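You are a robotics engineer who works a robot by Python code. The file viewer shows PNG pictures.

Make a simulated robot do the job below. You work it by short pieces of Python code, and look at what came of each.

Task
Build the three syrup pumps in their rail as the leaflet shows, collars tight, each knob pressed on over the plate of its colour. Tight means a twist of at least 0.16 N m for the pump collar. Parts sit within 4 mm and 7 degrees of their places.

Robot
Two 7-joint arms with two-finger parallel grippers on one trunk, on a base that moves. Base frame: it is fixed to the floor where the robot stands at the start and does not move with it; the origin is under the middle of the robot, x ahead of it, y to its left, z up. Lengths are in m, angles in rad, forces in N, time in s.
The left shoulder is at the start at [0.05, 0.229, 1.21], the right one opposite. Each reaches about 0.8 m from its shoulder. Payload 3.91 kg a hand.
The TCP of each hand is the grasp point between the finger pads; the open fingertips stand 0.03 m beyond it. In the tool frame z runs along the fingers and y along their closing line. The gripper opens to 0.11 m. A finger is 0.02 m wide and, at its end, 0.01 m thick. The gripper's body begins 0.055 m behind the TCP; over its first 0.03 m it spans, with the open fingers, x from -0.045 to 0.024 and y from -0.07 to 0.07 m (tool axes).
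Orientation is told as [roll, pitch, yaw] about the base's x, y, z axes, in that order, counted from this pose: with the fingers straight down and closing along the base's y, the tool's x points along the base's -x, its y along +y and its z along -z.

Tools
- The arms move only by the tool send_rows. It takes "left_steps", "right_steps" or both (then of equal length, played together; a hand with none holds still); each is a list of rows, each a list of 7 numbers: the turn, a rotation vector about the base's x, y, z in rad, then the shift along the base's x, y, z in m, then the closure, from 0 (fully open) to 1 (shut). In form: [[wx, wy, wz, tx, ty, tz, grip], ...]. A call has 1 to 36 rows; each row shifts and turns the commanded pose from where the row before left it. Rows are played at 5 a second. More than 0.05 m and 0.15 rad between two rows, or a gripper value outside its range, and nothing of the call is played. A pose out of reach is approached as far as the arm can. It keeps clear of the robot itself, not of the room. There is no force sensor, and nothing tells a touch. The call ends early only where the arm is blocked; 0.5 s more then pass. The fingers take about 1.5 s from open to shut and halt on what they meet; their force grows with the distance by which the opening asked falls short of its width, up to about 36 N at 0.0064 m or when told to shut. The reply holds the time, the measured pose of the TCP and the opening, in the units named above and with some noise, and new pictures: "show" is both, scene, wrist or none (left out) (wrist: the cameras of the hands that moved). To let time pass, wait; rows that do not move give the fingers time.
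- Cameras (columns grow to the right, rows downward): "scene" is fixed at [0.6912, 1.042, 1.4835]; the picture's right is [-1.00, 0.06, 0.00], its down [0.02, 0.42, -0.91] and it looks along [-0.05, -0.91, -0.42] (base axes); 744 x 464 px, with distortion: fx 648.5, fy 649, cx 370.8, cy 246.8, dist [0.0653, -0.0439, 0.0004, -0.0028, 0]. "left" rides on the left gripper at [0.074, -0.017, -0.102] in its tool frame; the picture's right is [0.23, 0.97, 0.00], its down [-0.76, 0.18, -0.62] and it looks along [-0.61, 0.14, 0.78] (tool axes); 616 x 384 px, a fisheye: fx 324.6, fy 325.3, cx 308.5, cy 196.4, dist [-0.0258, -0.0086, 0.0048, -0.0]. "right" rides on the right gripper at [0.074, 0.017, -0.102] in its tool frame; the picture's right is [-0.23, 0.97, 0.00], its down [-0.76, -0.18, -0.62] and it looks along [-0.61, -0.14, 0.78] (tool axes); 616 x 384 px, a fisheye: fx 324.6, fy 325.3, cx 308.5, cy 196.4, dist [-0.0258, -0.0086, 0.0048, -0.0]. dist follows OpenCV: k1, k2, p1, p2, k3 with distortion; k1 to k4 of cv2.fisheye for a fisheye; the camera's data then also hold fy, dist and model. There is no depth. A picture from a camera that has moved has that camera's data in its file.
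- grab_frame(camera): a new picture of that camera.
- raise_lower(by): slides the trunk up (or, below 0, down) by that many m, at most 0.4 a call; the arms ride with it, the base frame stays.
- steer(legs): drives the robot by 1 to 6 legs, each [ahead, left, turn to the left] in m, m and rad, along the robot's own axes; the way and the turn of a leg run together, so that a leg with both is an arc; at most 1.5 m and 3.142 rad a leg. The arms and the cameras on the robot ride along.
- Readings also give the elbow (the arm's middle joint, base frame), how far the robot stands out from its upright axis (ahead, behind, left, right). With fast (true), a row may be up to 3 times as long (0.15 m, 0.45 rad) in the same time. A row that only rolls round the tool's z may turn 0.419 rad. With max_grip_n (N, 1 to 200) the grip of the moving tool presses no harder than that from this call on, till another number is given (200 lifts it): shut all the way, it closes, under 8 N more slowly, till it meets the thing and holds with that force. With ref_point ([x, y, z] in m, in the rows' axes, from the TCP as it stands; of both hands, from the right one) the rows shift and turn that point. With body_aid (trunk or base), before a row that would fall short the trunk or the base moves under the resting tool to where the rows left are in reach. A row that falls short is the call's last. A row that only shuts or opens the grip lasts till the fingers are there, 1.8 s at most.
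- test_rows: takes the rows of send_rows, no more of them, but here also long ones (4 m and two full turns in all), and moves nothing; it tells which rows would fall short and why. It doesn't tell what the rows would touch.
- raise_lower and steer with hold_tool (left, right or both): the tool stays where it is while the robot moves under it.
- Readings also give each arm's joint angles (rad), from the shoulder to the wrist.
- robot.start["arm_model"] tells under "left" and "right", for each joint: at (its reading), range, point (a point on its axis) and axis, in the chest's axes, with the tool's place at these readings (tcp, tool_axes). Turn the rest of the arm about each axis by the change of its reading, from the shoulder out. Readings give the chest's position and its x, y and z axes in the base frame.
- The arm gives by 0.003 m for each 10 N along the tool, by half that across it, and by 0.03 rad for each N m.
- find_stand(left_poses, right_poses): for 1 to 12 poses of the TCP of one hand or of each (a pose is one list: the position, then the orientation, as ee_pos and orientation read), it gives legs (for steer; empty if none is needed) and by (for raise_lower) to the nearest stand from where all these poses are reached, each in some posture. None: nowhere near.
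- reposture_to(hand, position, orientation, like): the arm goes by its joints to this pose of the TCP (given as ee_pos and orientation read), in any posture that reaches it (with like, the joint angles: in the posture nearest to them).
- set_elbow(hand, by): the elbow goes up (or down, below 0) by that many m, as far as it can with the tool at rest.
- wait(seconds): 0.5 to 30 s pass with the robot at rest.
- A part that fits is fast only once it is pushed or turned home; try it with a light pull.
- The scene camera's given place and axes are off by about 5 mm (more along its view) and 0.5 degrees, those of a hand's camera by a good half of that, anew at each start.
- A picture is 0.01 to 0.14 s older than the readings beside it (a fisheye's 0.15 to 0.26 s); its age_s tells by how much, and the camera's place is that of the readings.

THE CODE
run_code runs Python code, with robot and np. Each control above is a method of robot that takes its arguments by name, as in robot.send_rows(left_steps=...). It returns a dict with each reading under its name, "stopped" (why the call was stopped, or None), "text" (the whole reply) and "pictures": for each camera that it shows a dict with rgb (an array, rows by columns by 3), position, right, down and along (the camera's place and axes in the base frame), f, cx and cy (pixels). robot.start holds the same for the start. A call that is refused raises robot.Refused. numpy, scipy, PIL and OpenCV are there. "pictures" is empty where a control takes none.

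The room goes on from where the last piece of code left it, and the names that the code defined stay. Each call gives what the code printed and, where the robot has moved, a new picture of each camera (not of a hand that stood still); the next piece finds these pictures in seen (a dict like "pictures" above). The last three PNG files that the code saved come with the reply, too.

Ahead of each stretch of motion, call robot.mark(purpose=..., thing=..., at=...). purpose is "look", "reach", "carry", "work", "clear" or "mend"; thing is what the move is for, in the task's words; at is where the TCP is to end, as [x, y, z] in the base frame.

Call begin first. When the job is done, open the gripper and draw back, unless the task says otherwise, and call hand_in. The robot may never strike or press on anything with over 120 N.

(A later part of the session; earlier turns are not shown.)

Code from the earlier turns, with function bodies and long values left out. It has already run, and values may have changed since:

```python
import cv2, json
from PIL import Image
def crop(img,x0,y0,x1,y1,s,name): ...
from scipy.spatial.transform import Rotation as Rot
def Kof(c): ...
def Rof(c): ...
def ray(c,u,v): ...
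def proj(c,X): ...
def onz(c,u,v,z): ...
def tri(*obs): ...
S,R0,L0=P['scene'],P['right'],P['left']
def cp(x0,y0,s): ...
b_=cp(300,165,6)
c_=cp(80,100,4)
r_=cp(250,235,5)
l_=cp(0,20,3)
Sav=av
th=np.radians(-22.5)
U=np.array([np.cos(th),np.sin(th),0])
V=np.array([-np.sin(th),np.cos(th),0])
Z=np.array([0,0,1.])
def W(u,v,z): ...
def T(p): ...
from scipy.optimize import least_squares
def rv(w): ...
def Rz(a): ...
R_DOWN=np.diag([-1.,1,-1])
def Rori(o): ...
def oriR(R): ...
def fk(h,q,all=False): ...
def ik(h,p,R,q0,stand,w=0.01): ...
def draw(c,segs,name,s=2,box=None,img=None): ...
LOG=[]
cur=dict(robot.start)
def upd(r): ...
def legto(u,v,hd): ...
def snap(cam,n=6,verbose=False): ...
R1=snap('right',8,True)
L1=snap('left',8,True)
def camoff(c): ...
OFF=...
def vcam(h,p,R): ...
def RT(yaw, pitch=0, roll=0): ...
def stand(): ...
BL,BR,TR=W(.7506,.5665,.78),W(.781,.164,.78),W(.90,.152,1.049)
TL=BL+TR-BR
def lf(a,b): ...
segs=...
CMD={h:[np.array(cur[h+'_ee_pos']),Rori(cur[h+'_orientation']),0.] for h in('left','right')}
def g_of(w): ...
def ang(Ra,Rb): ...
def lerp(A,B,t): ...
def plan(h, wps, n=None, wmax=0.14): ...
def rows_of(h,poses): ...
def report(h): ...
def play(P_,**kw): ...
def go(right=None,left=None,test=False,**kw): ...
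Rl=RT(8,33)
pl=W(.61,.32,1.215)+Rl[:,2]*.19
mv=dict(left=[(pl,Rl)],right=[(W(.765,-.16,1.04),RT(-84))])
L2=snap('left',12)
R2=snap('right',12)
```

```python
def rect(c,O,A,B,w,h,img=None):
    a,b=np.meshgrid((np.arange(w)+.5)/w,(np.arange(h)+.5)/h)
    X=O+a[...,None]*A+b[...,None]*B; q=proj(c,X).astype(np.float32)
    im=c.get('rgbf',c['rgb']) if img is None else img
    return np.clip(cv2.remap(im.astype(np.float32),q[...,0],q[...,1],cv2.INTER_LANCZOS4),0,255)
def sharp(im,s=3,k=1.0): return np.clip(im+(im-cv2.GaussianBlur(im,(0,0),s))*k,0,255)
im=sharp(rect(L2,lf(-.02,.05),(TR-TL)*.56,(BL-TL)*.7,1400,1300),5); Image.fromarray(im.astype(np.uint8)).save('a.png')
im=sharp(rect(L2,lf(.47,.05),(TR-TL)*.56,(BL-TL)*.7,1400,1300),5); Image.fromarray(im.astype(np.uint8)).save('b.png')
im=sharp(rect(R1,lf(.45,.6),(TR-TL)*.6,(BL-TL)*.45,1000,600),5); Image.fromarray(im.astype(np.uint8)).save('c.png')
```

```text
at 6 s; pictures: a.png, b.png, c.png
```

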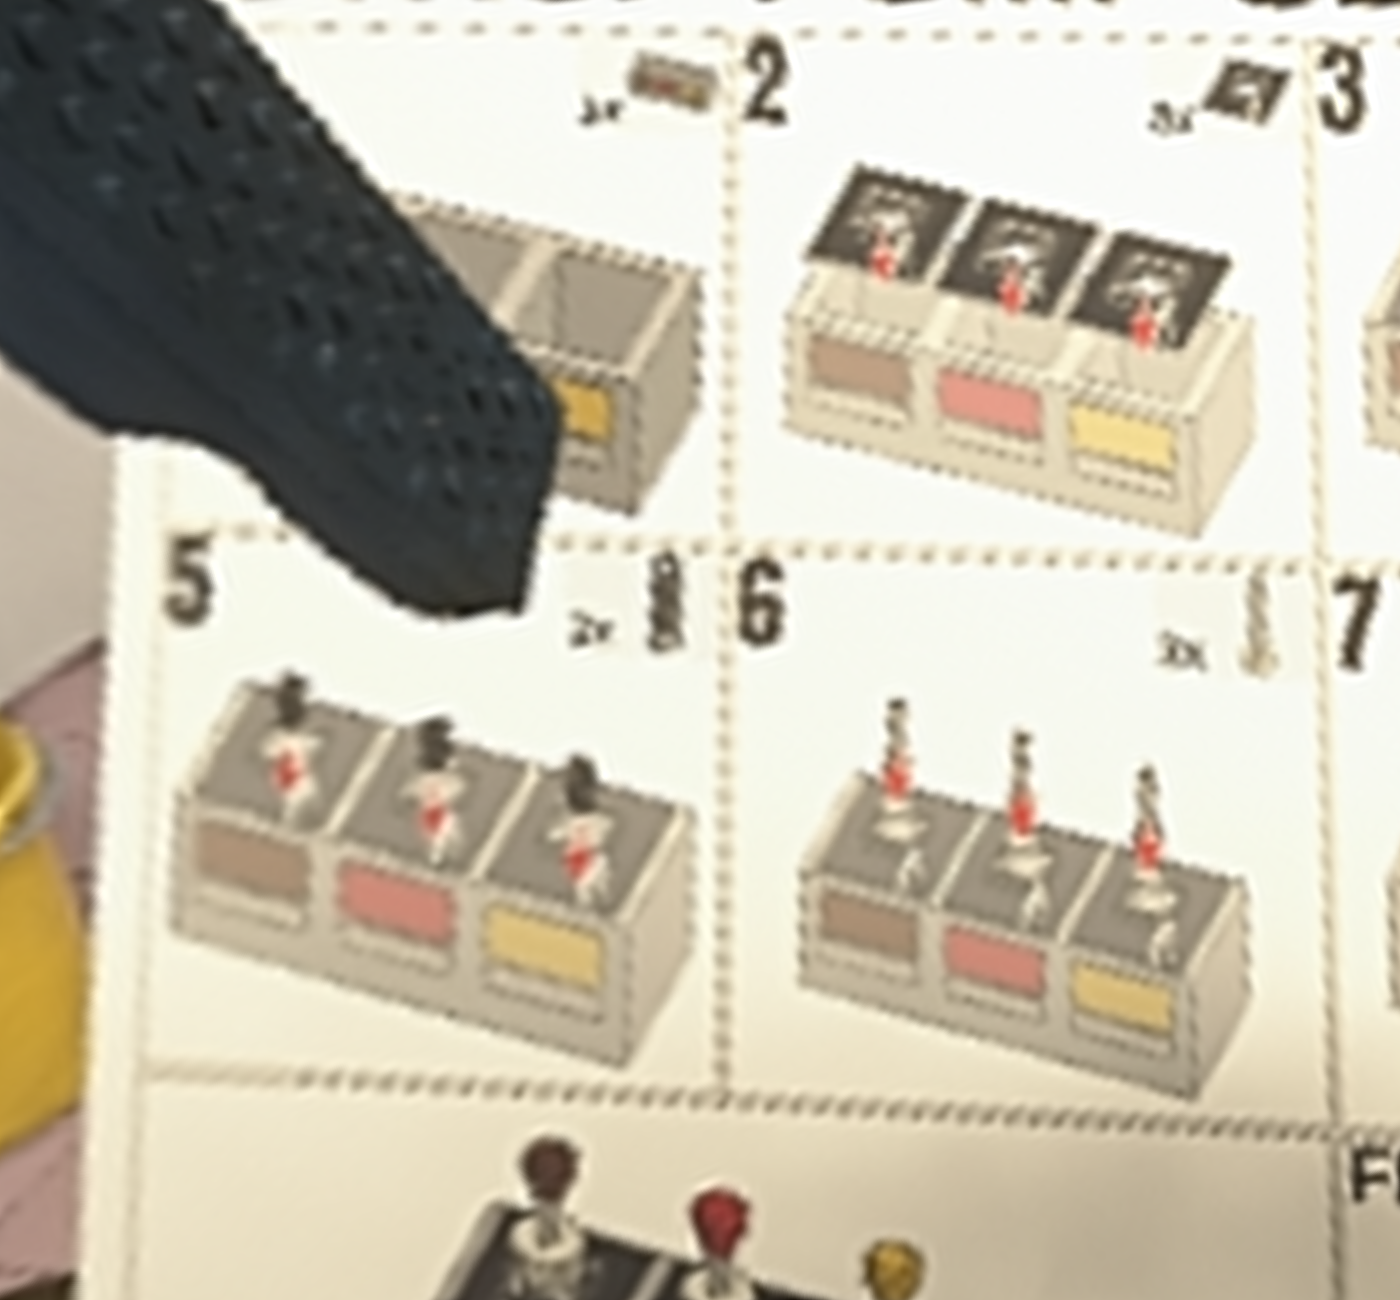

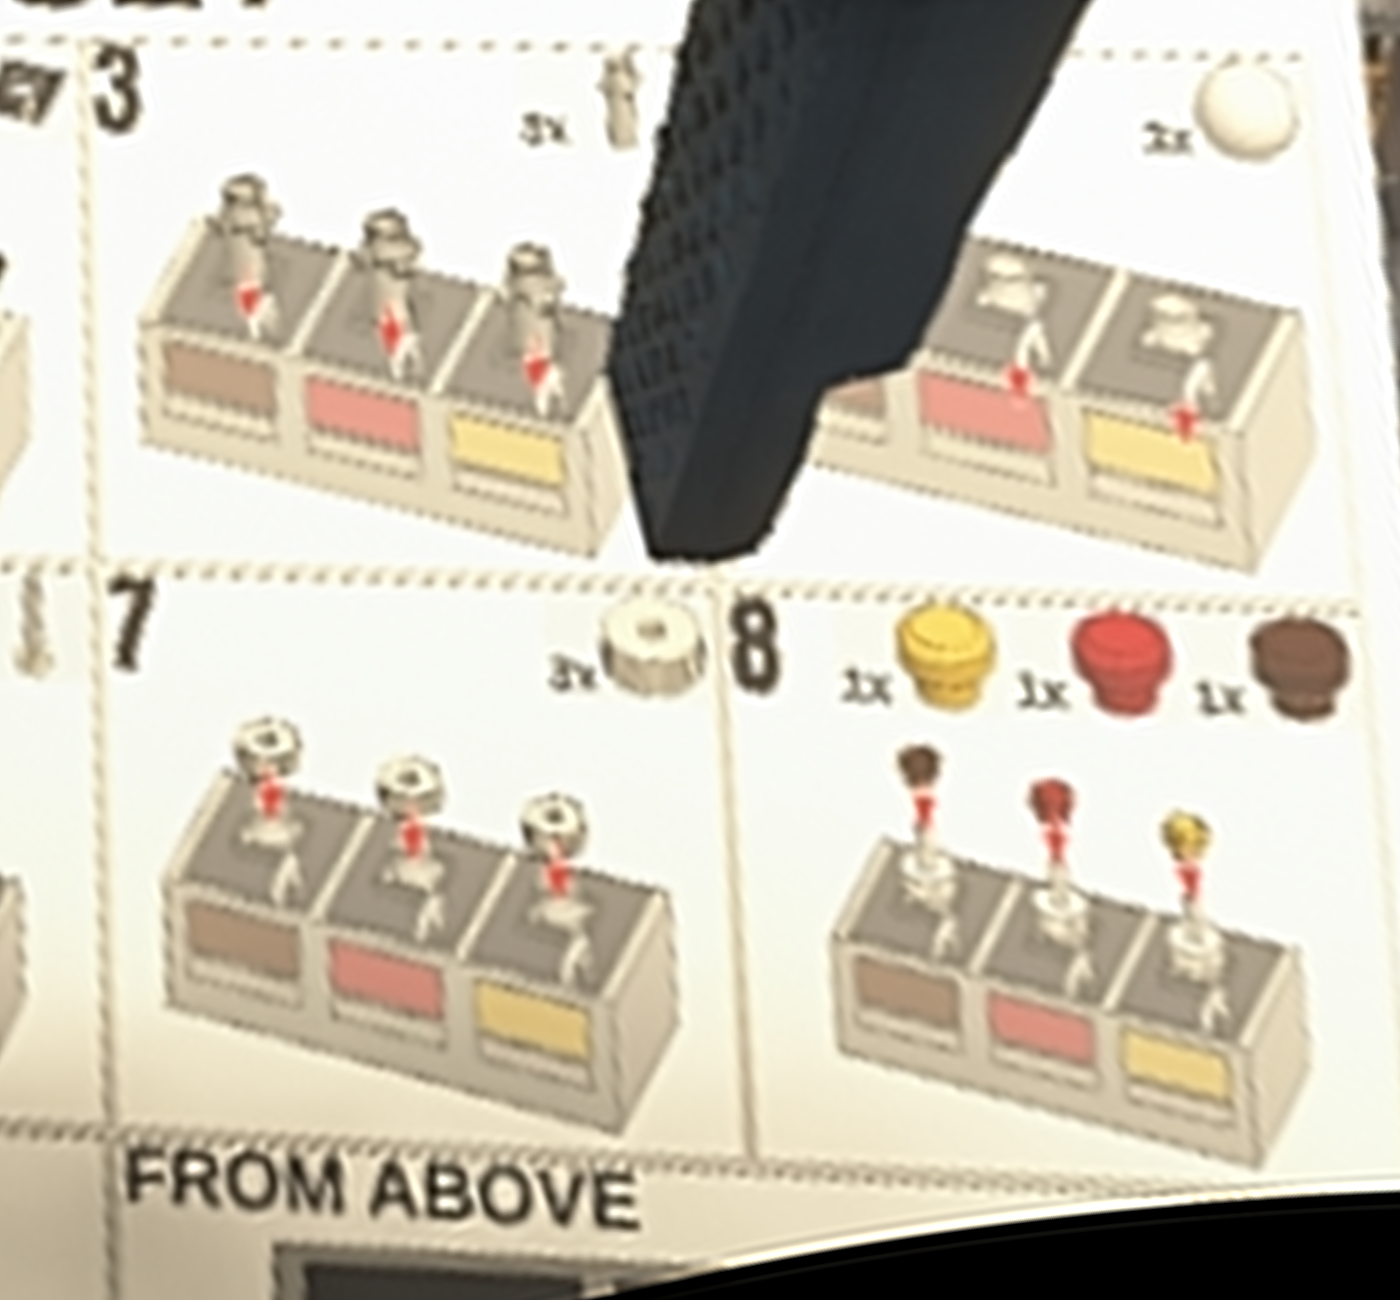

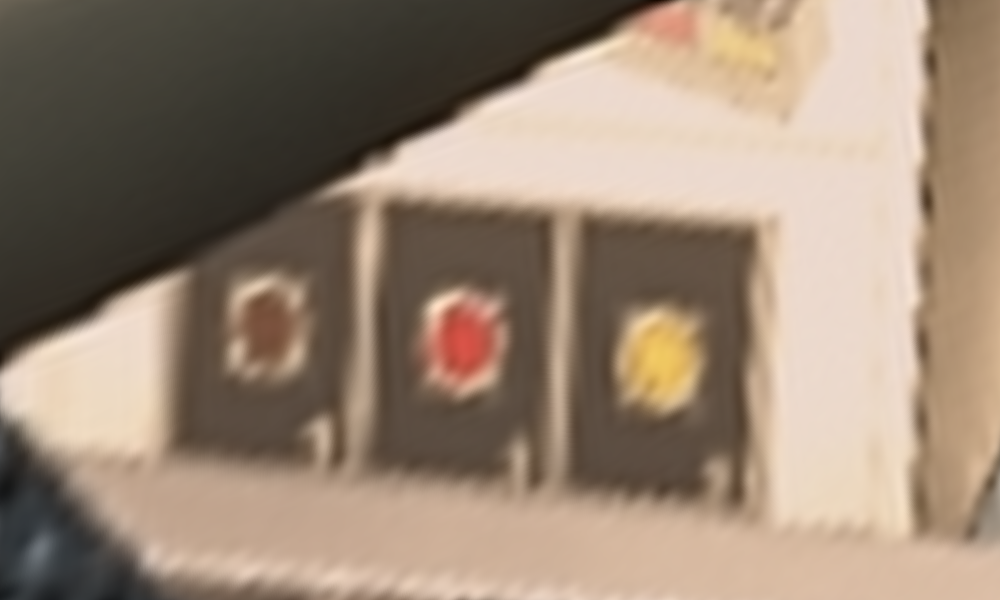

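```python
for c in (R0,L0): 
    h='right' if c is R0 else 'left'; c['name']=h; c['ee']=np.array(robot.start[h+'_ee_pos']); c['ori']=np.array(robot.start[h+'_orientation'])
S=dict(S); S['name']='scene'; S['rgbf']=Sav.astype(np.float32); S['rgb']=Sav.astype(np.uint8)
for c in (R2,L2): print(*camoff(c))
a1=cp(0,0,5); b1=cp(320,30,4); c1=cp(0,0,3); a2=cp(100,0,3)
VIEW=dict(S=S,R0=R0,R1=R1,R2=R2,L0=L0,L1=L1)
PT={'l1FL':dict(R2=a2(555,101),R1=a1(1203,356),L0=l_(265,407),S=b_(410,543)),
'l1BL':dict(R2=a2(919,38),R1=a1(1075,712),L0=l_(258,545),L1=c1(78,182),S=b_(85,512)),
'l1BR':dict(R2=a2(949,302),R1=a1(785,604),L0=l_(153,497),S=b_(162,419)),
'l2FL':dict(R2=a2(649,457),R1=a1(753,198),R0=c_(678,455)),
'l2BL':dict(R2=a2(953,402),R1=a1(671,560),R0=c_(692,638),S=b_(190,379),L0=l_(113,468)),
'l2BR':dict(R2=a2(962,598),R1=a1(426,473),R0=c_(506,626),S=b_(254,298)),
'l3FL':dict(R2=a2(712,711),R1=a1(382,94)),
'l3BL':dict(R2=a2(960,668),R1=a1(334,440),S=b_(281,263)),
'l3BR':dict(R1=a1(146,377),S=b_(333,193)),
'matFL':dict(R2=a2(72,190),R0=c_(1123,72),L0=l_(362,153),S=b_(851,648)),
'matBL':dict(R1=a1(1160,740),L1=c1(108,206),S=b_(55,566)),
'matFR':dict(R0=c_(63,67),S=b_(978,248)),
'rFR':dict(R1=b1(470,168),L1=c1(411,90),L0=l_(538,482),S=r_(757,110)),
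'rBR':dict(R1=b1(187,515),L1=c1(235,295),S=r_(452,68)),
'rFL':dict(R1=b1(968,678),L1=c1(908,675),S=r_(441,558)),
'rFRb':dict(R1=b1(355,77),L1=c1(516,46),L0=l_(598,367)),
'yTR':dict(L1=c1(449,111),L0=l_(562,484),S=r_(753,152)),
'yTL':dict(L1=c1(583,269),L0=l_(724,565),S=r_(683,251)),
'rTR':dict(L1=c1(622,318),L0=l_(767,587),S=r_(666,278)),
'rTL':dict(L1=c1(751,467),L0=l_(911,657),S=r_(585,393)),
'b1':dict(S=b_(534,297),R0=c_(1004,552),R1=a1(1165,241),R2=a2(304,279),L0=l_(171,433)),
'b2':dict(S=b_(573,234),R0=c_(799,543),R1=a1(848,133),R2=a2(404,513),L0=l_(80,384)),
'b3':dict(S=b_(609,175),R0=c_(596,531),R1=a1(568,54),R2=a2(490,699)),
}
del PT['l1FL']['S']
NOM={'right':(np.array([.074,.017,-.102]),None),'left':(np.array([.074,-.017,-.102]),None)}
def nomR(h):
    s=1 if h=='left' else -1
    Ms=[camoff(c)[1] for c in LOG if c['name']==h and 'ee' in c]
    return Rot.from_matrix(np.array(Ms)).mean().as_matrix()
NOMR={h:nomR(h) for h in NOM}
def toolpose(c):
    # mean of the two noisy readings (camera place, TCP)
    h=c['name']; Ra=Rori(c['ori']); Rb=Rof(c).T@NOMR[h]
    R=Rot.from_matrix(np.array([Ra,Rb])).mean().as_matrix()
    return .5*(c['ee']+c['position']-R@NOM[h][0]),R
def mkcam(c,m,d=np.zeros(6)):
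    o=dict(c)
    if c['name']=='scene':
        o['position']=c['position']+m[:3]; Rc=Rof(c)@rv(m[3:]).T
    else:
        if 'tp' not in c: c['tp']=toolpose(c)
        p,R=c['tp']; p=p+d[:3]; R=rv(d[3:])@R; h=c['name']
        o['position']=p+R@(NOM[h][0]+m[:3]); Rc=NOMR[h]@rv(m[3:]).T@R.T; o['tool']=(p,R)
    o['right'],o['down'],o['along']=Rc; return o
names=list(PT); X0=np.array([tri(*[(VIEW[v],*uv) for v,uv in PT[n].items()])[0] for n in names])
vn=[v for v in VIEW if v!='S']
def unp(x):
    M=dict(scene=x[:6],right=x[6:12],left=x[12:18]); D={v:x[18+6*i:24+6*i] for i,v in enumerate(vn)}
    return M,D,x[18+6*len(vn):].reshape(-1,3)
def res(x,show=False):
    M,D,X=unp(x); C={v:mkcam(c,M[c['name']],D.get(v)) for v,c in VIEW.items()}; r=[]
    for n,Xi in zip(names,X):
        e={v:proj(C[v],Xi)-uv for v,uv in PT[n].items()}
        if show: print(n,T(Xi),{k:np.round(a,1).tolist() for k,a in e.items()})
        r+=[a/.5 for a in e.values()]
    r+=[M['scene']/([.005]*3+[.009]*3),M['right']/([.003]*3+[.005]*3),M['left']/([.003]*3+[.005]*3)]+[d/([.0005]*3+[.001]*3) for d in D.values()]
    return np.concatenate(r)
s=least_squares(res,np.r_[np.zeros(18+6*len(vn)),X0.ravel()],loss='soft_l1',x_scale=.001); res(s.x,True); M,D,X=unp(s.x); print(M,D)
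```

```text
[ 0.0753  0.017  -0.101 ] [[-0.227   0.9739 -0.0003]
 [-0.7613 -0.1776 -0.6236]
 [-0.6074 -0.1414  0.7817]]
[ 0.0735 -0.0182 -0.1012] [[ 0.2271  0.9739  0.0003]
 [-0.7624  0.178  -0.6222]
 [-0.606   0.141   0.7829]]
l1FL [ 0.7431 -0.1357  0.8001] {'R2': [0.1, 0.5], 'R1': [0.2, -0.3], 'L0': [0.7, 2.1]}
l1BL [ 0.8709 -0.122   0.8009] {'R2': [-0.2, -0.3], 'R1': [-0.4, 0.2], 'L0': [-0.1, 0.2], 'L1': [-0.3, -0.6], 'S': [-0.0, 0.6]}
l1BR [ 0.8801 -0.2253  0.8027] {'R2': [-0.1, 0.1], 'R1': [0.0, 0.4], 'L0': [0.5, -1.7], 'S': [-0.2, -0.4]}
l2FL [ 0.7577 -0.2835  0.8   ] {'R2': [0.0, -0.1], 'R1': [-0.2, -0.2], 'R0': [0.1, 0.1]}
l2BL [ 0.8837 -0.2701  0.8022] {'R2': [0.2, 0.3], 'R1': [-0.2, 0.1], 'R0': [0.8, -0.4], 'S': [0.4, 0.1], 'L0': [0.5, 0.1]}
l2BR [ 0.895  -0.3743  0.8019] {'R2': [0.0, 0.1], 'R1': [0.1, 0.4], 'R0': [0.1, -0.7], 'S': [0.0, -0.1]}
l3FL [ 0.772  -0.4323  0.8008] {'R2': [-0.0, -0.1], 'R1': [-0.1, 0.0]}
l3BL [ 0.8982 -0.419   0.8026] {'R2': [0.0, -0.0], 'R1': [-0.0, 0.0], 'S': [0.2, 0.0]}
l3BR [ 0.9119 -0.5269  0.7996] {'R1': [-0.0, 0.1], 'S': [0.2, 0.1]}
matFL [ 0.5421 -0.1256  0.7908] {'R2': [0.0, 0.6], 'R0': [0.1, 0.2], 'L0': [0.7, 0.1], 'S': [0.0, 0.1]}
matBL [ 0.8717 -0.092   0.7913] {'R1': [0.0, -0.1], 'L1': [0.1, 0.0], 'S': [-0.1, -0.1]}
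matFR [ 0.589  -0.5832  0.7897] {'R0': [0.0, -0.0], 'S': [-0.0, -0.0]}
rFR [0.5885 0.0526 0.9052] {'R1': [-0.0, 0.6], 'L1': [0.3, 0.0], 'L0': [-3.5, -0.1], 'S': [0.7, 0.2]}
rBR [0.7275 0.0522 0.9045] {'R1': [-0.1, 0.2], 'L1': [0.3, -0.2], 'S': [-0.1, -0.2]}
rFL [0.5884 0.408  0.9047] {'R1': [0.1, -0.3], 'L1': [-0.0, 0.1], 'S': [-0.2, -0.1]}
rFRb [0.5892 0.0516 0.7912] {'R1': [0.2, 0.3], 'L1': [0.2, 0.3], 'L0': [-2.6, -1.0]}
yTR [0.5872 0.0688 0.8948] {'L1': [-0.2, -0.0], 'L0': [0.5, -0.4], 'S': [-0.3, -0.4]}
yTL [0.5869 0.1593 0.8926] {'L1': [-0.0, 0.4], 'L0': [-0.1, -0.3], 'S': [0.2, 0.0]}
rTR [0.5861 0.1852 0.894 ] {'L1': [-0.1, -0.5], 'L0': [0.4, 0.3], 'S': [-0.2, 0.0]}
rTL [0.5862 0.2745 0.8921] {'L1': [-0.3, -0.1], 'L0': [0.2, 0.3], 'S': [0.3, 0.2]}
b1 [ 0.6832 -0.151   0.9123] {'S': [0.1, 0.1], 'R0': [0.0, 0.1], 'R1': [0.2, -0.8], 'R2': [0.2, -0.1], 'L0': [-1.1, 0.6]}
b2 [ 0.6914 -0.2264  0.9115] {'S': [-0.3, 0.0], 'R0': [-0.2, 0.0], 'R1': [0.2, -0.4], 'R2': [0.0, -0.2], 'L0': [-0.8, 0.3]}
b3 [ 0.6997 -0.3031  0.911 ] {'S': [-0.5, -0.1], 'R0': [-0.7, 0.1], 'R1': [-0.2, 0.0], 'R2': [-0.4, -0.7]}
{'scene': array([ 0.0015,  0.0004,  0.0011, -0.0077, -0.0022,  0.0021]), 'right': array([ 0.0016,  0.0014,  0.0012,  0.0002, -0.0004,  0.0026]), 'left': array([ 0.0015, -0.0018, -0.0008, -0.0014, -0.0013, -0.0021])} {'R0': array([ 0.    , -0.    , -0.    ,  0.0003,  0.0002, -0.0001]), 'R1': array([-0.    ,  0.0001,  0.0005, -0.0004, -0.0003, -0.    ]), 'R2': array([ 0.    ,  0.    , -0.0005, -0.0001, -0.    , -0.    ]), 'L0': array([ 0.0001,  0.0001,  0.0002, -0.    , -0.0002,  0.0008]), 'L1': array([-0.0001, -0.0002, -0.0002,  0.    ,  0.0002, -0.0007])}
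at 6 s; pictures: none, as the robot has not moved
```

```python
MNT=dict(M); DV=dict(D)
C={v:mkcam(c,MNT[c['name']],DV.get(v)) for v,c in VIEW.items()}
def t3(**k):
    X,e=tri(*[(C[v],*uv) for v,uv in k.items()]); return T(X),np.abs(e).max()
print('spout1 top back',t3(R2=a2(655,355),R1=a1(876,338),S=b_(484,385)))
print('spout1 tip',t3(R2=a2(542,362),S=b_(394,446)))
print('spout1 top front',t3(R2=a2(548,378),S=b_(400,380)))
print('spout2 top back',t3(R2=a2(722,668),R1=a1(455,200)))
print('nut1',t3(R2=a2(657,320),R1=a1(908,312)))
for n,p2,p1 in (('fr FL',(685,153),(1064,452)),('fr BL',(829,128),(1017,593)),('fr BR',(849,260),(878,545)),('fr FR',(716,284),(916,402))):
    print(n,t3(R2=a2(*p2),R1=a1(*p1)))
for n,p2,p1 in (('flange BL',(378,162),(1240,320)),('flange BR',(419,289),(1088,262)),('flange FL',(250,208),(1303,160))):
    print(n,t3(R2=a2(*p2),R1=a1(*p1)))
crop(S['rgb'],350,175,430,275,10,'a.png')
crop(R2['rgb'],170,20,420,160,6,'b.png')
crop(R1['rgb'],130,0,280,150,8,'c.png')
```

```text
spout1 top back (array([ 0.7538, -0.2232,  0.8386]), np.float64(12.1))
spout1 tip (array([ 0.7443, -0.2125,  0.8222]), np.float64(15.5))
spout1 top front (array([ 0.7453, -0.2084,  0.852 ]), np.float64(12.7))
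spout2 top back (array([ 0.7784, -0.3663,  0.8396]), np.float64(0.3))
nut1 (array([ 0.7678, -0.2207,  0.8074]), np.float64(0.2))
fr FL (array([ 0.7851, -0.1585,  0.8103]), np.float64(0.6))
fr BL (array([ 0.8355, -0.1538,  0.8082]), np.float64(0.4))
fr BR (array([ 0.8387, -0.2011,  0.8136]), np.float64(0.5))
fr FR (array([ 0.7905, -0.2067,  0.8124]), np.float64(0.4))
flange BL (array([ 0.7015, -0.1295,  0.8849]), np.float64(0.4))
flange BR (array([ 0.7049, -0.1679,  0.8861]), np.float64(0.8))
flange FL (array([ 0.6611, -0.1346,  0.8842]), np.float64(0.1))
at 6 s; pictures: a.png, b.png, c.png
```

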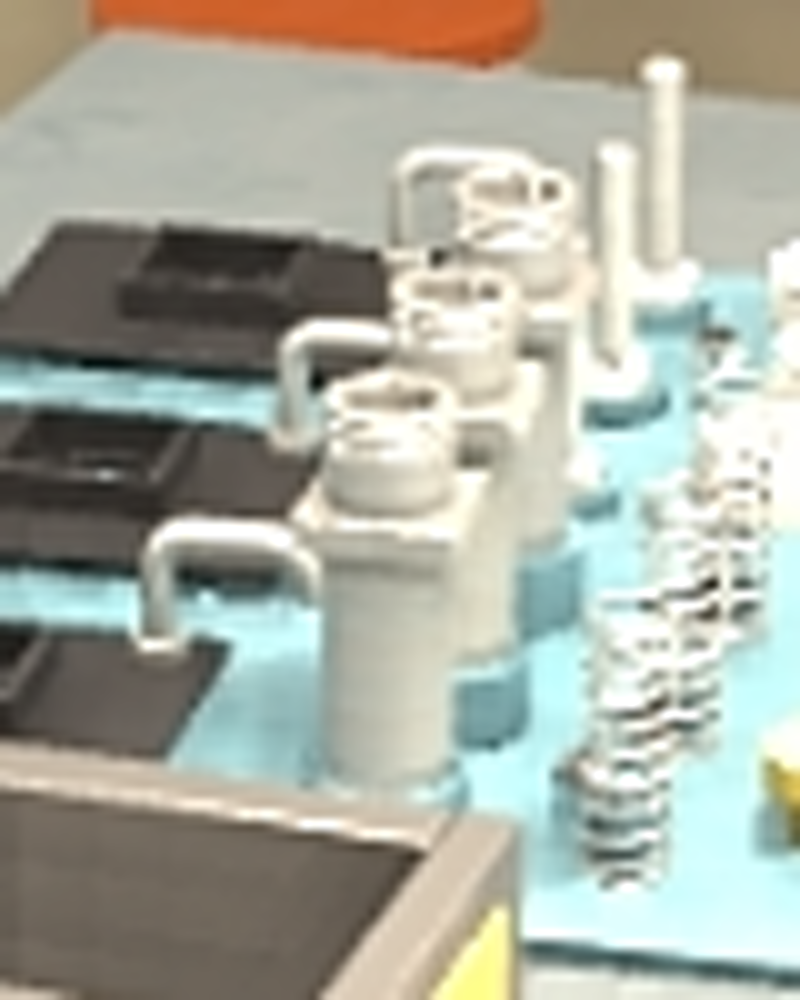

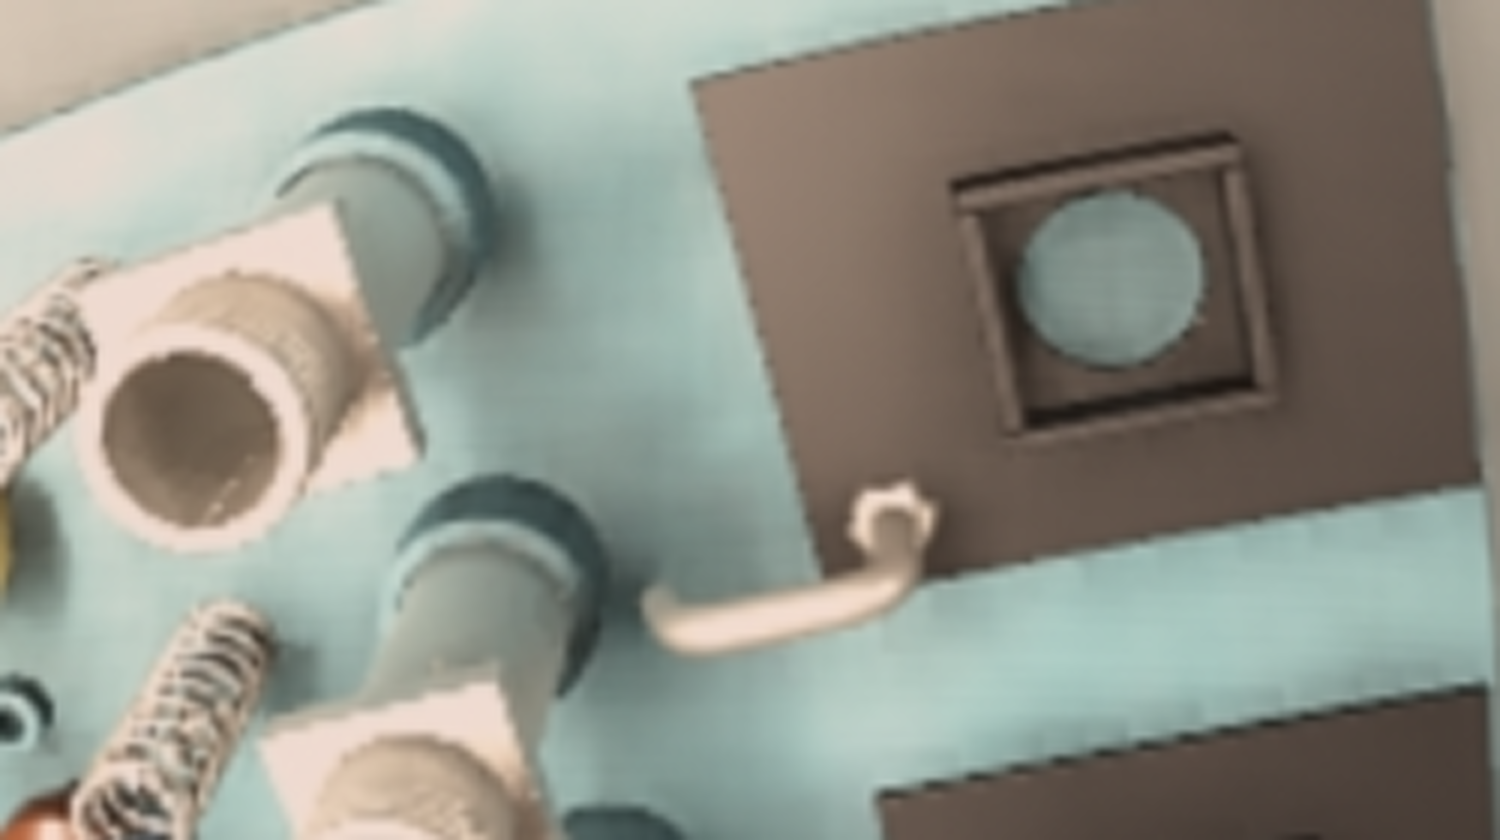

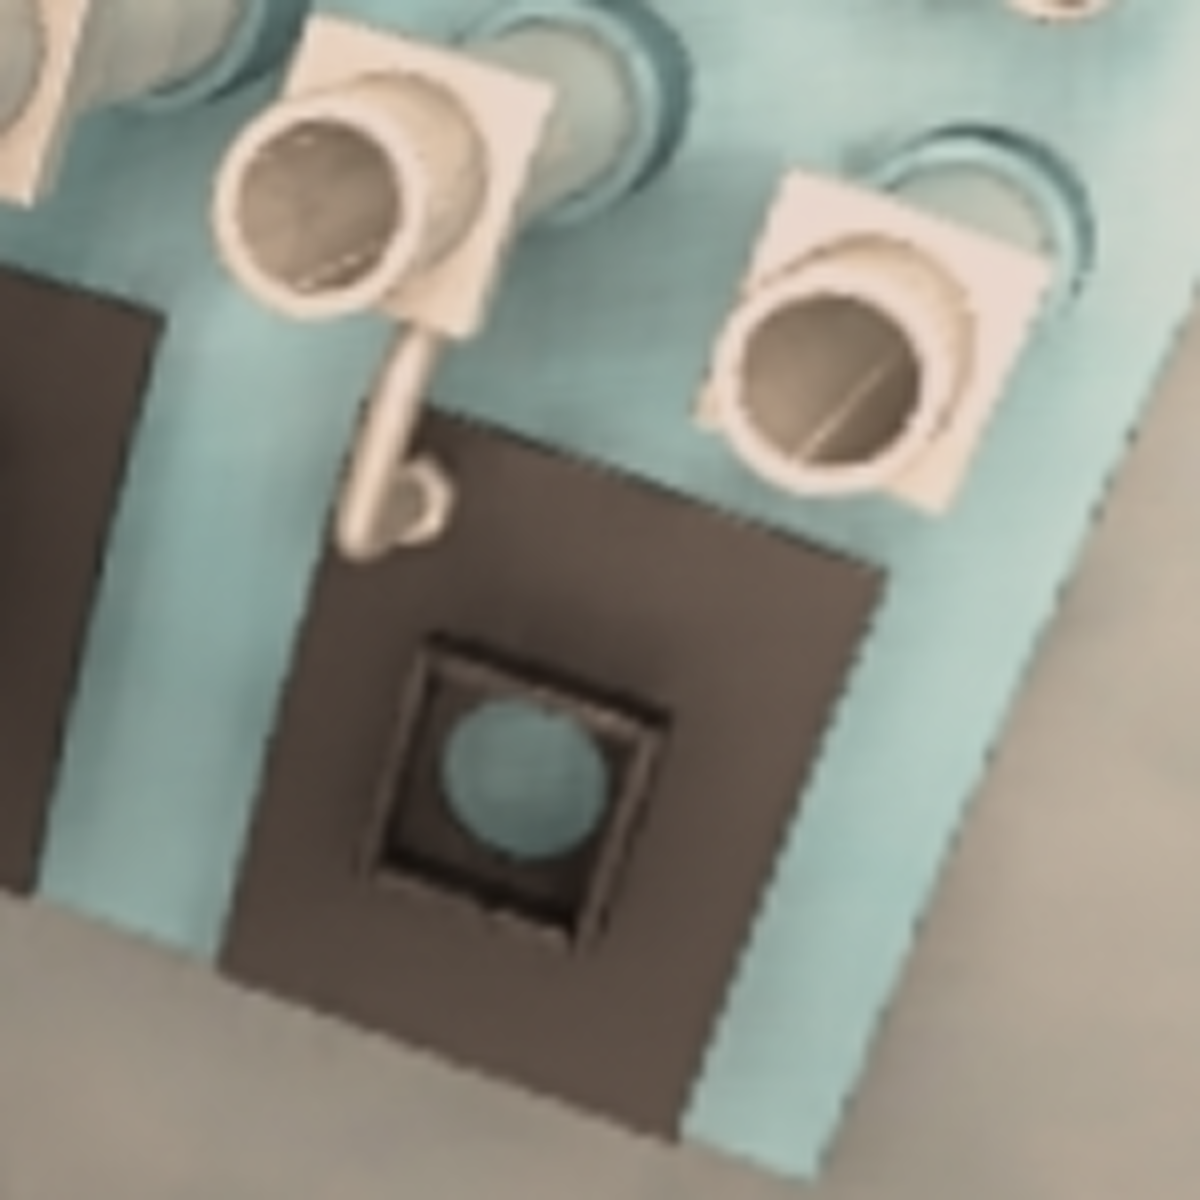

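```python
from scipy.ndimage import map_coordinates
class Trk(dict):
    used=None
    def __getitem__(s,k):
        if s.used is not None: s.used.add(k)
        return dict.__getitem__(s,k)
PAR=Trk(); PRI={}
def par(k,v,sig=None,mu=None):
    PAR[k]=float(v); PRI[k]=(float(v if mu is None else mu),sig if sig is not None else .02)
for h,(a,b) in dict(scene=(.005,.009),right=(.003,.005),left=(.003,.005)).items():
    for i in range(6): par(f'm_{h}{i}',MNT[h][i],a if i<3 else b,0)
def addview(v,c):
    VIEW[v]=c
    if c['name']!='scene':
        for i in range(6): par(f'd_{v}_{i}',0,.0004 if i<3 else .0008,0)
    return c
for v in list(VIEW): addview(v,VIEW[v])
addview('L2',L2)
def cam(v):
    c=VIEW[v]; h=c['name']; m=np.array([PAR[f'm_{h}{i}'] for i in range(6)])
    return mkcam(c,m) if h=='scene' else mkcam(c,m,np.array([PAR[f'd_{v}_{i}'] for i in range(6)]))
TW=np.array([U,V,Z])
def Wn(X): return np.asarray(X)@TW
def gmask(c):
    H_,W_=c['rgb'].shape[:2]; m=np.zeros((H_,W_),np.uint8)
    if c['name']=='scene': return m
    if c['name']=='right': poly=[(0,384),(60,384),(88,325),(100,272),(135,270),(135,274),(330,250),(520,212),(540,205),(556,240),(562,290),(600,384)]
    else: poly=[(30,384),(70,290),(58,250),(75,205),(100,195),(125,208),(300,238),(515,266),(540,330),(556,384)]
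    cv2.fillPoly(m,[np.int32(poly)],1)
    p,R=c['tool']; w=c['width']/2
    for s in(1,-1):
        pts=np.array([[x*a,s*(w+y),z] for z,a,t in((.031,.009,.011),(-.005,.013,.024),(-.055,.015,.03)) for x in(1,-1) for y in(-.0005,t)])
        cv2.fillConvexPoly(m,cv2.convexHull(np.int32(np.round(proj(c,p+pts@R.T)))),1)
    return cv2.dilate(m,np.ones((3,3),np.uint8))
OBS=[]
def measure(v,fn,r=2.,tag='',sig=.3,pol=0,minc=6,keep=None,usemask=True,chan=None):
    c=cam(v); X=fn(c); q=proj(c,X); t=np.gradient(q,axis=0); t/=np.linalg.norm(t,axis=1)[:,None]+1e-9; n=np.c_[t[:,1],-t[:,0]]
    im=VIEW[v].get('rgbf'); im=VIEW[v]['rgb'].astype(np.float32) if im is None else im
    ss=np.arange(-r-1,r+1.01,.125); prof=0
    for k in(-1,-.5,0,.5,1):
        g=q[:,None]+n[:,None]*ss[None,:,None]+t[:,None]*k
        prof=prof+np.stack([cv2.remap(im[...,j],g[...,0].astype(np.float32),g[...,1].astype(np.float32),cv2.INTER_CUBIC,borderMode=cv2.BORDER_REPLICATE) for j in range(3)],-1)/5
    G=(prof[:,10:]-prof[:,:-10])/1.25; sg=ss[5:-5]
    mag=np.linalg.norm(G,axis=2)/1.732
    if chan is not None: mag=np.maximum(G@np.array(chan,float),0)
    elif pol: mag=np.maximum(G.mean(2)*pol,0)
    j=np.argmax(mag*np.exp(-.5*(sg/(r*1.2))**2),1); off=[];ok=[]
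    for i,ji in enumerate(j):
        while 0<ji<len(sg)-1 and max(mag[i,ji-1],mag[i,ji+1])>mag[i,ji]: ji+=1 if mag[i,ji+1]>mag[i,ji-1] else -1
        good=2<=ji<len(sg)-2 and mag[i,ji]>minc
        if good:
            a,b,d=mag[i,ji-2],mag[i,ji],mag[i,ji+2]; off.append(sg[ji]+.25*np.clip(.5*(a-d)/min(a-2*b+d,-1e-6),-1,1))
        else: off.append(0)
        ok.append(good)
    ok=np.array(ok); uv=q+n*np.array(off)[:,None]; H_,W_=im.shape[:2]
    ok&=(q[:,0]>3)&(q[:,0]<W_-4)&(q[:,1]>3)&(q[:,1]<H_-4)&((X-c['position'])@c['along']>0)
    if usemask:
        m=gmask(c); ok&=m[np.clip(q[:,1].round().astype(int),0,H_-1),np.clip(q[:,0].round().astype(int),0,W_-1)]==0
    if keep is not None: ok&=keep(c,X,q)
    return dict(v=v,fn=fn,idx=np.where(ok)[0],uv=uv[ok],n=n[ok],tag=tag,sig=sig,kw=dict(pol=pol,minc=minc,keep=keep,usemask=usemask,chan=chan))
def obs(v,fn,tag,r=2.,**k):
    OBS[:]=[o for o in OBS if not(o['v']==v and o['tag']==tag)]
    o=measure(v,fn,r,tag,**k); OBS.append(o); return o
def pobs(v,fn,tag,uv,sig=.5):
    OBS[:]=[o for o in OBS if not(o['v']==v and o['tag']==tag)]
    OBS.append(dict(v=v,fn=lambda c:np.array([fn(c)]*2),idx=np.arange(2),uv=np.array([uv,uv],float),n=np.eye(2),tag=tag,sig=sig,kw=None))
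def ores(o,c=None):
    c=c or cam(o['v']); return ((proj(c,o['fn'](c)[o['idx']])-o['uv'])*o['n']).sum(1)
def solve(sel=None,free=None,it=4,verbose=True):
    O=[o for o in OBS if len(o['idx']) and (sel is None or sel(o))]
    for o in O:
        PAR.used=set(); ores(o); o['dep']=[k for k in PAR.used if free is None or free(k)]; PAR.used=None
    O=[o for o in O if o['dep']]
    keys=sorted({k for o in O for k in o['dep']}); ix={k:i for i,k in enumerate(keys)}
    for _ in range(it):
        A=np.diag([1/PRI[k][1]**2 for k in keys]); b=np.array([(PRI[k][0]-PAR[k])/PRI[k][1]**2 for k in keys]); cc={}
        def gc(v,k=None):
            if k is not None and not(k.startswith('m_') or k.startswith('d_')): k=None
            if (v,k) not in cc: cc[v,k]=cam(v)
            return cc[v,k]
        for o in O:
            r=ores(o,gc(o['v'])); J=np.zeros((len(r),len(o['dep'])))
            for j,k in enumerate(o['dep']):
                PAR[k]=PAR[k]+1e-5; J[:,j]=(ores(o,gc(o['v'],k))-r)/1e-5; PAR[k]=PAR[k]-1e-5
            w=1/o['sig']**2/(1+(r/(1.5*o['sig']))**2)*min(1,6/len(r)) if o['kw'] else 1/o['sig']**2/np.sqrt(1+(r/o['sig'])**2)
            ii=[ix[k] for k in o['dep']]; A[np.ix_(ii,ii)]+=J.T@(J*w[:,None]); b[ii]-=J.T@(w*r)
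        dx=np.linalg.solve(A,b)
        for k,d in zip(keys,dx): PAR[k]=PAR[k]+d
    SD.update(dict(zip(keys,np.sqrt(np.diag(np.linalg.inv(A))))))
    if verbose:
        for v in sorted({o['v'] for o in O}):
            r=np.concatenate([ores(o) for o in O if o['v']==v]); print(f'{v}:{len(r)}/{np.median(np.abs(r)):.2f}',end=' ')
        print()
SD={}
def remeasure(sel=None,r=1.5):
    for i,o in enumerate(OBS):
        if o['kw'] and (sel is None or sel(o)): OBS[i]=measure(o['v'],o['fn'],r,o['tag'],o['sig'],**o['kw'])
def pp(*pre):
    print('  '.join(f'{k}={PAR[k]*1e3:.1f}({SD.get(k,0)*1e3:.1f})' for k in PAR if any(k.startswith(p) for p in pre)))
def show(v,name,box=None,s=3,sel=None,extra=(),mask=False):
    c=cam(v); im=VIEW[v]['rgb'].copy()
    if mask: im[gmask(c)>0]//=2
    x0,y0,x1,y1=box or (0,0,im.shape[1],im.shape[0])
    im=cv2.resize(np.ascontiguousarray(im[y0:y1,x0:x1]),None,fx=s,fy=s,interpolation=cv2.INTER_CUBIC)
    f=lambda q:np.int32(np.round(((q-[x0,y0]+.5)*s-.5)*16))
    for o in OBS:
        if o['v']==v and (sel is None or sel(o)):
            cv2.polylines(im,[f(proj(c,o['fn'](c)))],False,(255,0,0),1,cv2.LINE_AA,4)
            for u in f(o['uv']): cv2.circle(im,(int(u[0]),int(u[1])),20,(0,255,0),-1,cv2.LINE_AA,4)
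    for X in extra: cv2.polylines(im,[f(proj(c,X(c) if callable(X) else X))],False,(0,0,255),1,cv2.LINE_AA,4)
    if name: Image.fromarray(im).save(name)
    return im
def line(a,b,n=16,t0=.08,t1=.92): return np.asarray(a)+np.linspace(t0,t1,n)[:,None]*(np.asarray(b)-np.asarray(a))
def frame(k):
    # an upright thing's frame: table u,v,z and yaw
    R=TW.T@Rz(PAR[k+'_a']); return W(PAR[k+'_u'],PAR[k+'_v'],PAR[k+'_z']),R
def inF(F,X): return F[0]+np.asarray(X)@F[1].T
def circ(r,z,a0=0,a1=360,n=36):
    a=np.radians(np.linspace(a0,a1,n)); return np.c_[r*np.cos(a),r*np.sin(a),np.full(n,z)]
def rside(a,b,z,i,n=16,t0=.08,t1=.92,c0=(0,0)):
    P4=[(-a,-b),(a,-b),(a,b),(-a,b)]; p,q=P4[i],P4[(i+1)%4]   # 0 right(-v) 1 back(+u) 2 left(+v) 3 front(-u)
    return line([p[0]+c0[0],p[1]+c0[1],z],[q[0]+c0[0],q[1]+c0[1],z],n,t0,t1)
# rail
for k,v in dict(rail_u=.658,rail_v=.230,rail_z=.905,rail_a=0,rail_A=.0695,rail_B=.178,rail_a2=.0565,rail_b2=.049,rail_p=.116).items(): par(k,v)
for n,(u,v) in dict(a=b1(477,240),b=b1(258,508)).items(): print(T(onz(C['R1'],u,v,.905)))
for n,(u,v) in dict(a=c1(411,141),b=c1(271,303),c=c1(547,304),d=c1(716,501),e=c1(750,538),f=c1(880,683)).items(): print(T(onz(C['L1'],u,v,.905)))
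for n,(u,v) in dict(a=r_(120,465),b=r_(415,522),c=r_(236,338),d=r_(515,391),e=r_(268,308),f=r_(538,358),g=r_(362,205),h=r_(388,176),i=r_(470,86),j=r_(712,125)).items(): print(n,T(onz(C['S'],u,v,.905)))
show('R2','a.png',s=2,mask=True); show('L1','b.png',s=2,mask=True)
```

```text
[0.6035 0.0686 0.905 ]
[0.7128 0.0696 0.905 ]
[0.6032 0.0683 0.905 ]
[0.7137 0.0697 0.905 ]
[0.6029 0.1599 0.905 ]
[0.6034 0.2749 0.905 ]
[0.6029 0.299  0.905 ]
[0.6032 0.4049 0.905 ]
a [0.7119 0.391  0.905 ]
b [0.604  0.3915 0.905 ]
c [0.7125 0.2989 0.905 ]
d [0.6032 0.3015 0.905 ]
e [0.7111 0.2746 0.905 ]
f [0.6037 0.2769 0.905 ]
g [0.7115 0.1862 0.905 ]
h [0.7118 0.1593 0.905 ]
i [0.7124 0.0689 0.905 ]
j [0.6035 0.0718 0.905 ]
at 6 s; pictures: a.png, b.png
```

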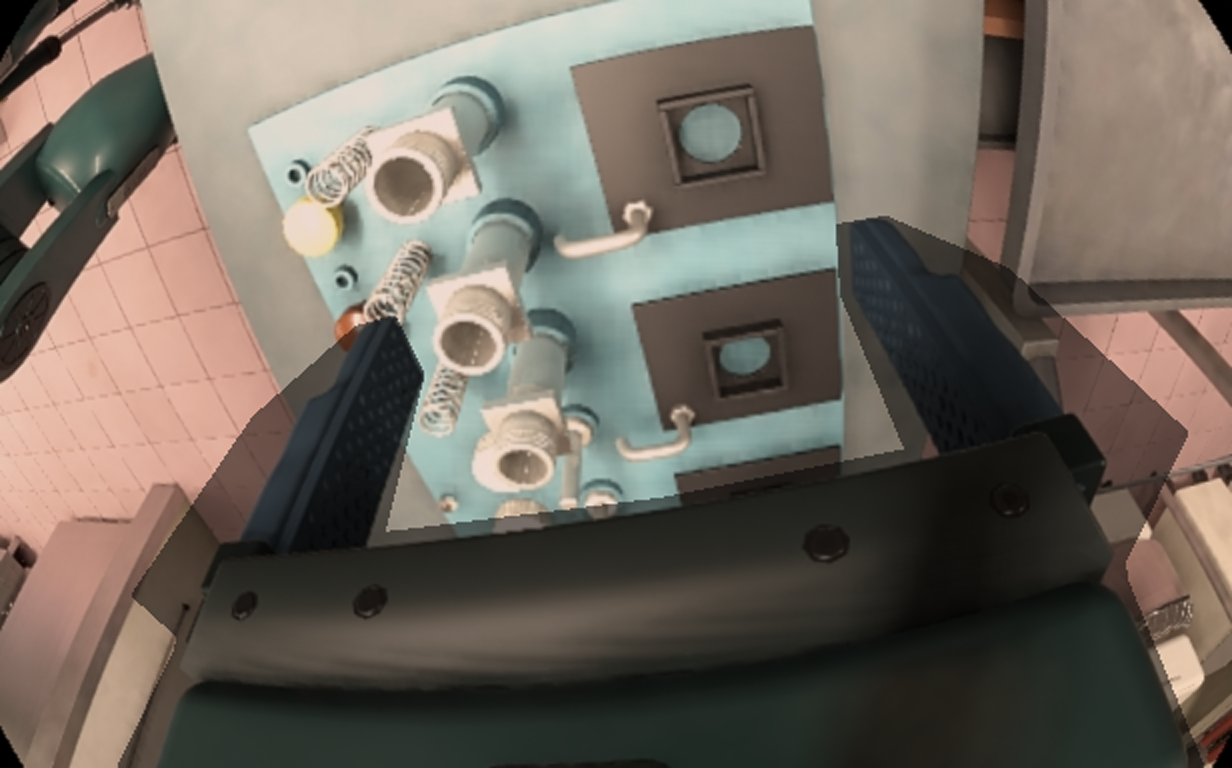

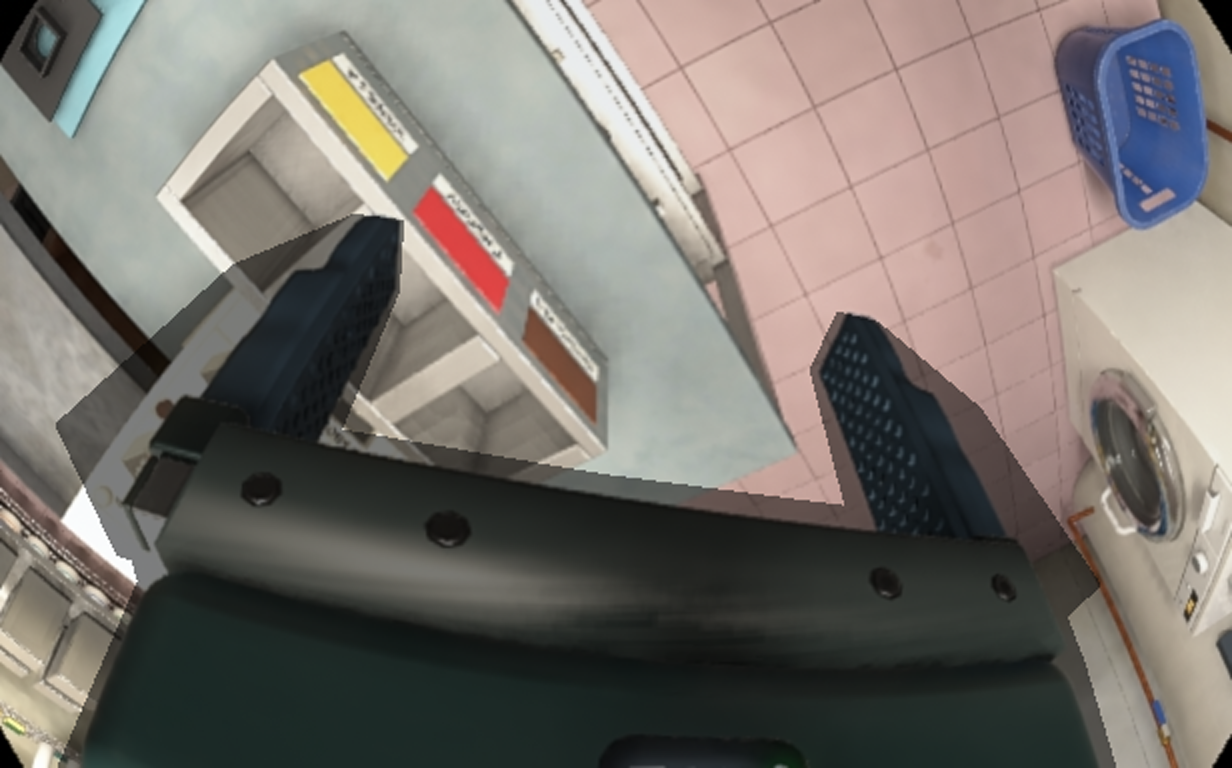

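```python
par('rail_a2',.055); par('rail_b2',.045)
for k,v in dict(pl_w=.045,pl_t=-.012,pl_b=-.055,pl_x=.0712).items(): par(k,v)
for i,(u,v) in enumerate([(.8116,-.1805),(.8263,-.329),(.841,-.4775)],1):
    for k,x in dict(u=u,v=v,z=.801,a=.102).items(): par(f'lid{i}_{k}',x)
for k,v in dict(L_A=.064,L_B=.052,L_r=.0172,L_f=.0245,L_h=.011).items(): par(k,v)
for i,(u,v) in enumerate([(.6832,-.151),(.6914,-.2264),(.6997,-.3031)],1):
    for k,x in dict(u=u,v=v,z=.9115,a=.102).items(): par(f'body{i}_{k}',x)
for k,v in dict(B_ri=.0125,B_ro=.0165,B_f=.02,B_fz=-.027).items(): par(k,v)
for k,v in dict(mat_u=.73,mat_v=-.337,mat_z=.791,mat_a=.102,mat_A=.166,mat_B=.23).items(): par(k,v)
def rail_obs(v,r=2,outer=range(4),wells=(0,1,2),sides=range(4),plates=True):
    for i in outer: obs(v,lambda c,i=i:inF(frame('rail'),rside(PAR['rail_A'],PAR['rail_B'],0,i,30 if i%2 else 14)),f'rail_o{i}',r)
    for w in wells:
        for i in sides: obs(v,lambda c,i=i,w=w:inF(frame('rail'),rside(PAR['rail_a2'],PAR['rail_b2'],0,i,12,c0=(0,(w-1)*PAR['rail_p']))),f'rail_w{w}{i}',r)
    if plates:
        for w in range(3):
            def f(c,i,w):
                y=(w-1)*PAR['rail_p']; a=PAR['pl_w']; x=-PAR['pl_x']; Q=[(x,y-a,PAR['pl_t']),(x,y+a,PAR['pl_t']),(x,y+a,PAR['pl_b']),(x,y-a,PAR['pl_b'])]
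                return inF(frame('rail'),line(Q[i],Q[(i+1)%4],10,.12,.88))
            for i in (0,1,3): obs(v,lambda c,i=i,w=w:f(c,i,w),f'rail_pl{w}{i}',r,sig=.4)
def lid_obs(v,k,r=2,sides=range(4),hole=False,F=frame):
    for i in sides: obs(v,lambda c,i=i:inF(F(k) if F is frame else F(k,c),rside(PAR['L_A'],PAR['L_B'],0,i,20)),f'{k}_s{i}',r,minc=4)
def body_obs(v,k,r=2,fl=()):
    obs(v,lambda c:inF(frame(k),circ(PAR['B_ri'],0,5,355)),f'{k}_in',r)
    def far(c):
        F=frame(k); d=F[1].T@(F[0]-c['position']); a=np.degrees(np.arctan2(d[1],d[0])); return inF(F,circ(PAR['B_ro'],0,a-70,a+70,16))
    obs(v,far,f'{k}_out',r)
    for i in fl: obs(v,lambda c,i=i:inF(frame(k),rside(PAR['B_f'],PAR['B_f'],PAR['B_fz'],i,10)),f'{k}_f{i}',r)
def mat_obs(v,sides,r=2):
    for i in sides: obs(v,lambda c,i=i:inF(frame('mat'),rside(PAR['mat_A'],PAR['mat_B'],0,i,40)),f'mat_{i}',r,sig=.5)
OBS.clear()
rail_obs('R1',plates=False); rail_obs('L1'); rail_obs('S'); rail_obs('L0',outer=(3,),wells=(),r=3)
for k in('lid1','lid2','lid3'): lid_obs('R1',k); lid_obs('R2',k)
lid_obs('R0','lid2',sides=(0,1,2)); lid_obs('L1','lid1',sides=(1,))
for k in('body1','body2','body3'):
    for v in('R0','R1','R2','L0'):
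        if (v,k)!=('L0','body3'): body_obs(v,k)
body_obs('R2','body1',fl=(1,2)); body_obs('R1','body1',fl=(2,3)); body_obs('R1','body2',fl=(2,3)); body_obs('R2','body2',fl=(2,)); body_obs('R2','body3',fl=(2,))
for k in ('body1','body2','body3'): body_obs('R0',k,fl=(3,))
mat_obs('R0',(0,2,3)); mat_obs('R2',(2,3)); mat_obs('L0',(2,3)); mat_obs('R1',(2,))
solve(); remeasure(); solve(); remeasure(r=1); solve()
pp('rail','pl'); pp('lid','L_'); pp('body','B_'); pp('mat'); pp('m_')
show('R1','a.png',(0,0,600,240),2.5); show('R2','b.png',(110,0,440,260),4)
im=np.concatenate([cv2.resize(c['rgb'][y:y+70,x:x+50],None,fx=7,fy=7,interpolation=cv2.INTER_CUBIC) for c,x,y in((R1,170,145),(R2,410,95),(L1,165,95),(L1,400,145))],1); Image.fromarray(im).save('c.png')
```

```text
Traceback (most recent call last):
  File "code17", line 12, in rail_obs
    for i in outer: obs(v,lambda c,i=i:inF(frame('rail'),rside(PAR['rail_A'],PAR['rail_B'],0,i,30 if i%2 else 14)),f'rail_o{i}',r)
                    ~~~^^^^^^^^^^^^^^^^^^^^^^^^^^^^^^^^^^^^^^^^^^^^^^^^^^^^^^^^^^^^^^^^^^^^^^^^^^^^^^^^^^^^^^^^^^^^^^^^^^^^^^^^^^^
  File "code16", line 64, in obs
    o=measure(v,fn,r,tag,**k); OBS.append(o); return o
  File "code16", line 59, in measure
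    m=gmask(c); ok&=m[np.clip(q[:,1].round().astype(int),0,H_-1),np.clip(q[:,0].round().astype(int),0,W_-1)]==0
  File "code16", line 31, in gmask
    p,R=c['tool']; w=c['width']/2
                     ~^^^^^^^^^
KeyError: 'width'
at 6 s; pictures: none, as the robot has not moved
```

```python
R0['width']=.11; L0['width']=.11
OBS.clear()
rail_obs('R1',plates=False); rail_obs('L1'); rail_obs('S'); rail_obs('L0',outer=(3,),wells=(),r=3)
for k in('lid1','lid2','lid3'): lid_obs('R1',k); lid_obs('R2',k)
lid_obs('R0','lid2',sides=(0,1,2)); lid_obs('L1','lid1',sides=(1,))
for k in('body1','body2','body3'):
    for v in('R0','R1','R2','L0'):
        if (v,k)!=('L0','body3'): body_obs(v,k)
body_obs('R2','body1',fl=(1,2)); body_obs('R1','body1',fl=(2,3)); body_obs('R1','body2',fl=(2,3)); body_obs('R2','body2',fl=(2,)); body_obs('R2','body3',fl=(2,))
for k in ('body1','body2','body3'): body_obs('R0',k,fl=(3,))
mat_obs('R0',(0,2,3)); mat_obs('R2',(2,3)); mat_obs('L0',(2,3)); mat_obs('R1',(2,))
solve(); remeasure(); solve(); remeasure(r=1); solve()
pp('rail','pl'); pp('lid','L_'); pp('body','B_'); pp('mat'); pp('m_')
show('R1','a.png',(0,0,600,240),2.5); show('R2','b.png',(110,0,440,260),4)
im=np.concatenate([cv2.resize(c['rgb'][y:y+70,x:x+50],None,fx=7,fy=7,interpolation=cv2.INTER_CUBIC) for c,x,y in((R1,170,145),(R2,410,95),(L1,165,95),(L1,400,145))],1); Image.fromarray(im).save('c.png')
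```

```text
L0:205/0.15 L1:253/0.12 R0:316/0.25 R1:523/0.15 R2:410/0.18 S:314/0.16 
L0:220/0.14 L1:251/0.12 R0:297/0.20 R1:521/0.15 R2:416/0.15 S:321/0.17 
L0:210/0.12 L1:249/0.11 R0:310/0.20 R1:521/0.15 R2:418/0.15 S:321/0.17 
rail_u=657.3(0.7)  rail_v=231.3(0.7)  rail_z=903.6(2.0)  rail_a=2.8(1.7)  rail_A=69.9(0.2)  rail_B=179.7(0.4)  rail_a2=55.5(0.1)  rail_b2=45.8(0.1)  rail_p=116.7(0.3)  pl_w=45.3(0.1)  pl_t=-10.4(0.4)  pl_b=-54.9(20.0)  pl_x=71.0(0.2)
lid1_u=812.2(0.5)  lid1_v=-180.2(0.4)  lid1_z=799.1(2.2)  lid1_a=100.0(2.6)  lid2_u=826.1(0.5)  lid2_v=-328.6(0.6)  lid2_z=799.4(2.2)  lid2_a=103.2(2.8)  lid3_u=841.0(0.7)  lid3_v=-477.9(1.0)  lid3_z=799.0(2.3)  lid3_a=101.2(4.2)  L_A=64.9(0.2)  L_B=52.9(0.1)  L_r=17.2(0.0)  L_f=24.5(0.0)  L_h=11.0(0.0)
body1_u=682.7(0.3)  body1_v=-150.8(0.3)  body1_z=912.1(2.0)  body1_a=99.8(6.1)  body2_u=690.3(0.3)  body2_v=-226.7(0.3)  body2_z=911.9(2.0)  body2_a=105.4(7.6)  body3_u=697.9(0.4)  body3_v=-302.3(0.4)  body3_z=912.0(2.1)  body3_a=100.1(12.3)  B_ri=12.1(0.1)  B_ro=16.0(0.1)  B_f=19.8(0.1)  B_fz=-27.4(0.3)
mat_u=730.0(14.1)  mat_v=-337.3(1.5)  mat_z=791.2(2.1)  mat_a=99.3(2.1)  mat_A=165.7(14.1)  mat_B=229.6(0.5)
m_scene0=-0.3(2.6)  m_scene1=3.4(2.7)  m_scene2=-0.1(3.0)  m_scene3=-8.1(1.7)  m_scene4=-0.7(2.1)  m_scene5=4.7(1.9)  m_right0=1.8(0.5)  m_right1=-0.3(0.5)  m_right2=1.6(2.0)  m_right3=-4.2(0.8)  m_right4=0.9(1.0)  m_right5=1.1(1.5)  m_left0=1.8(1.0)  m_left1=-2.1(1.1)  m_left2=-1.8(2.0)  m_left3=-8.1(1.7)  m_left4=-1.0(2.2)  m_left5=-0.3(1.7)
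at 6 s; pictures: a.png, b.png, c.png
```

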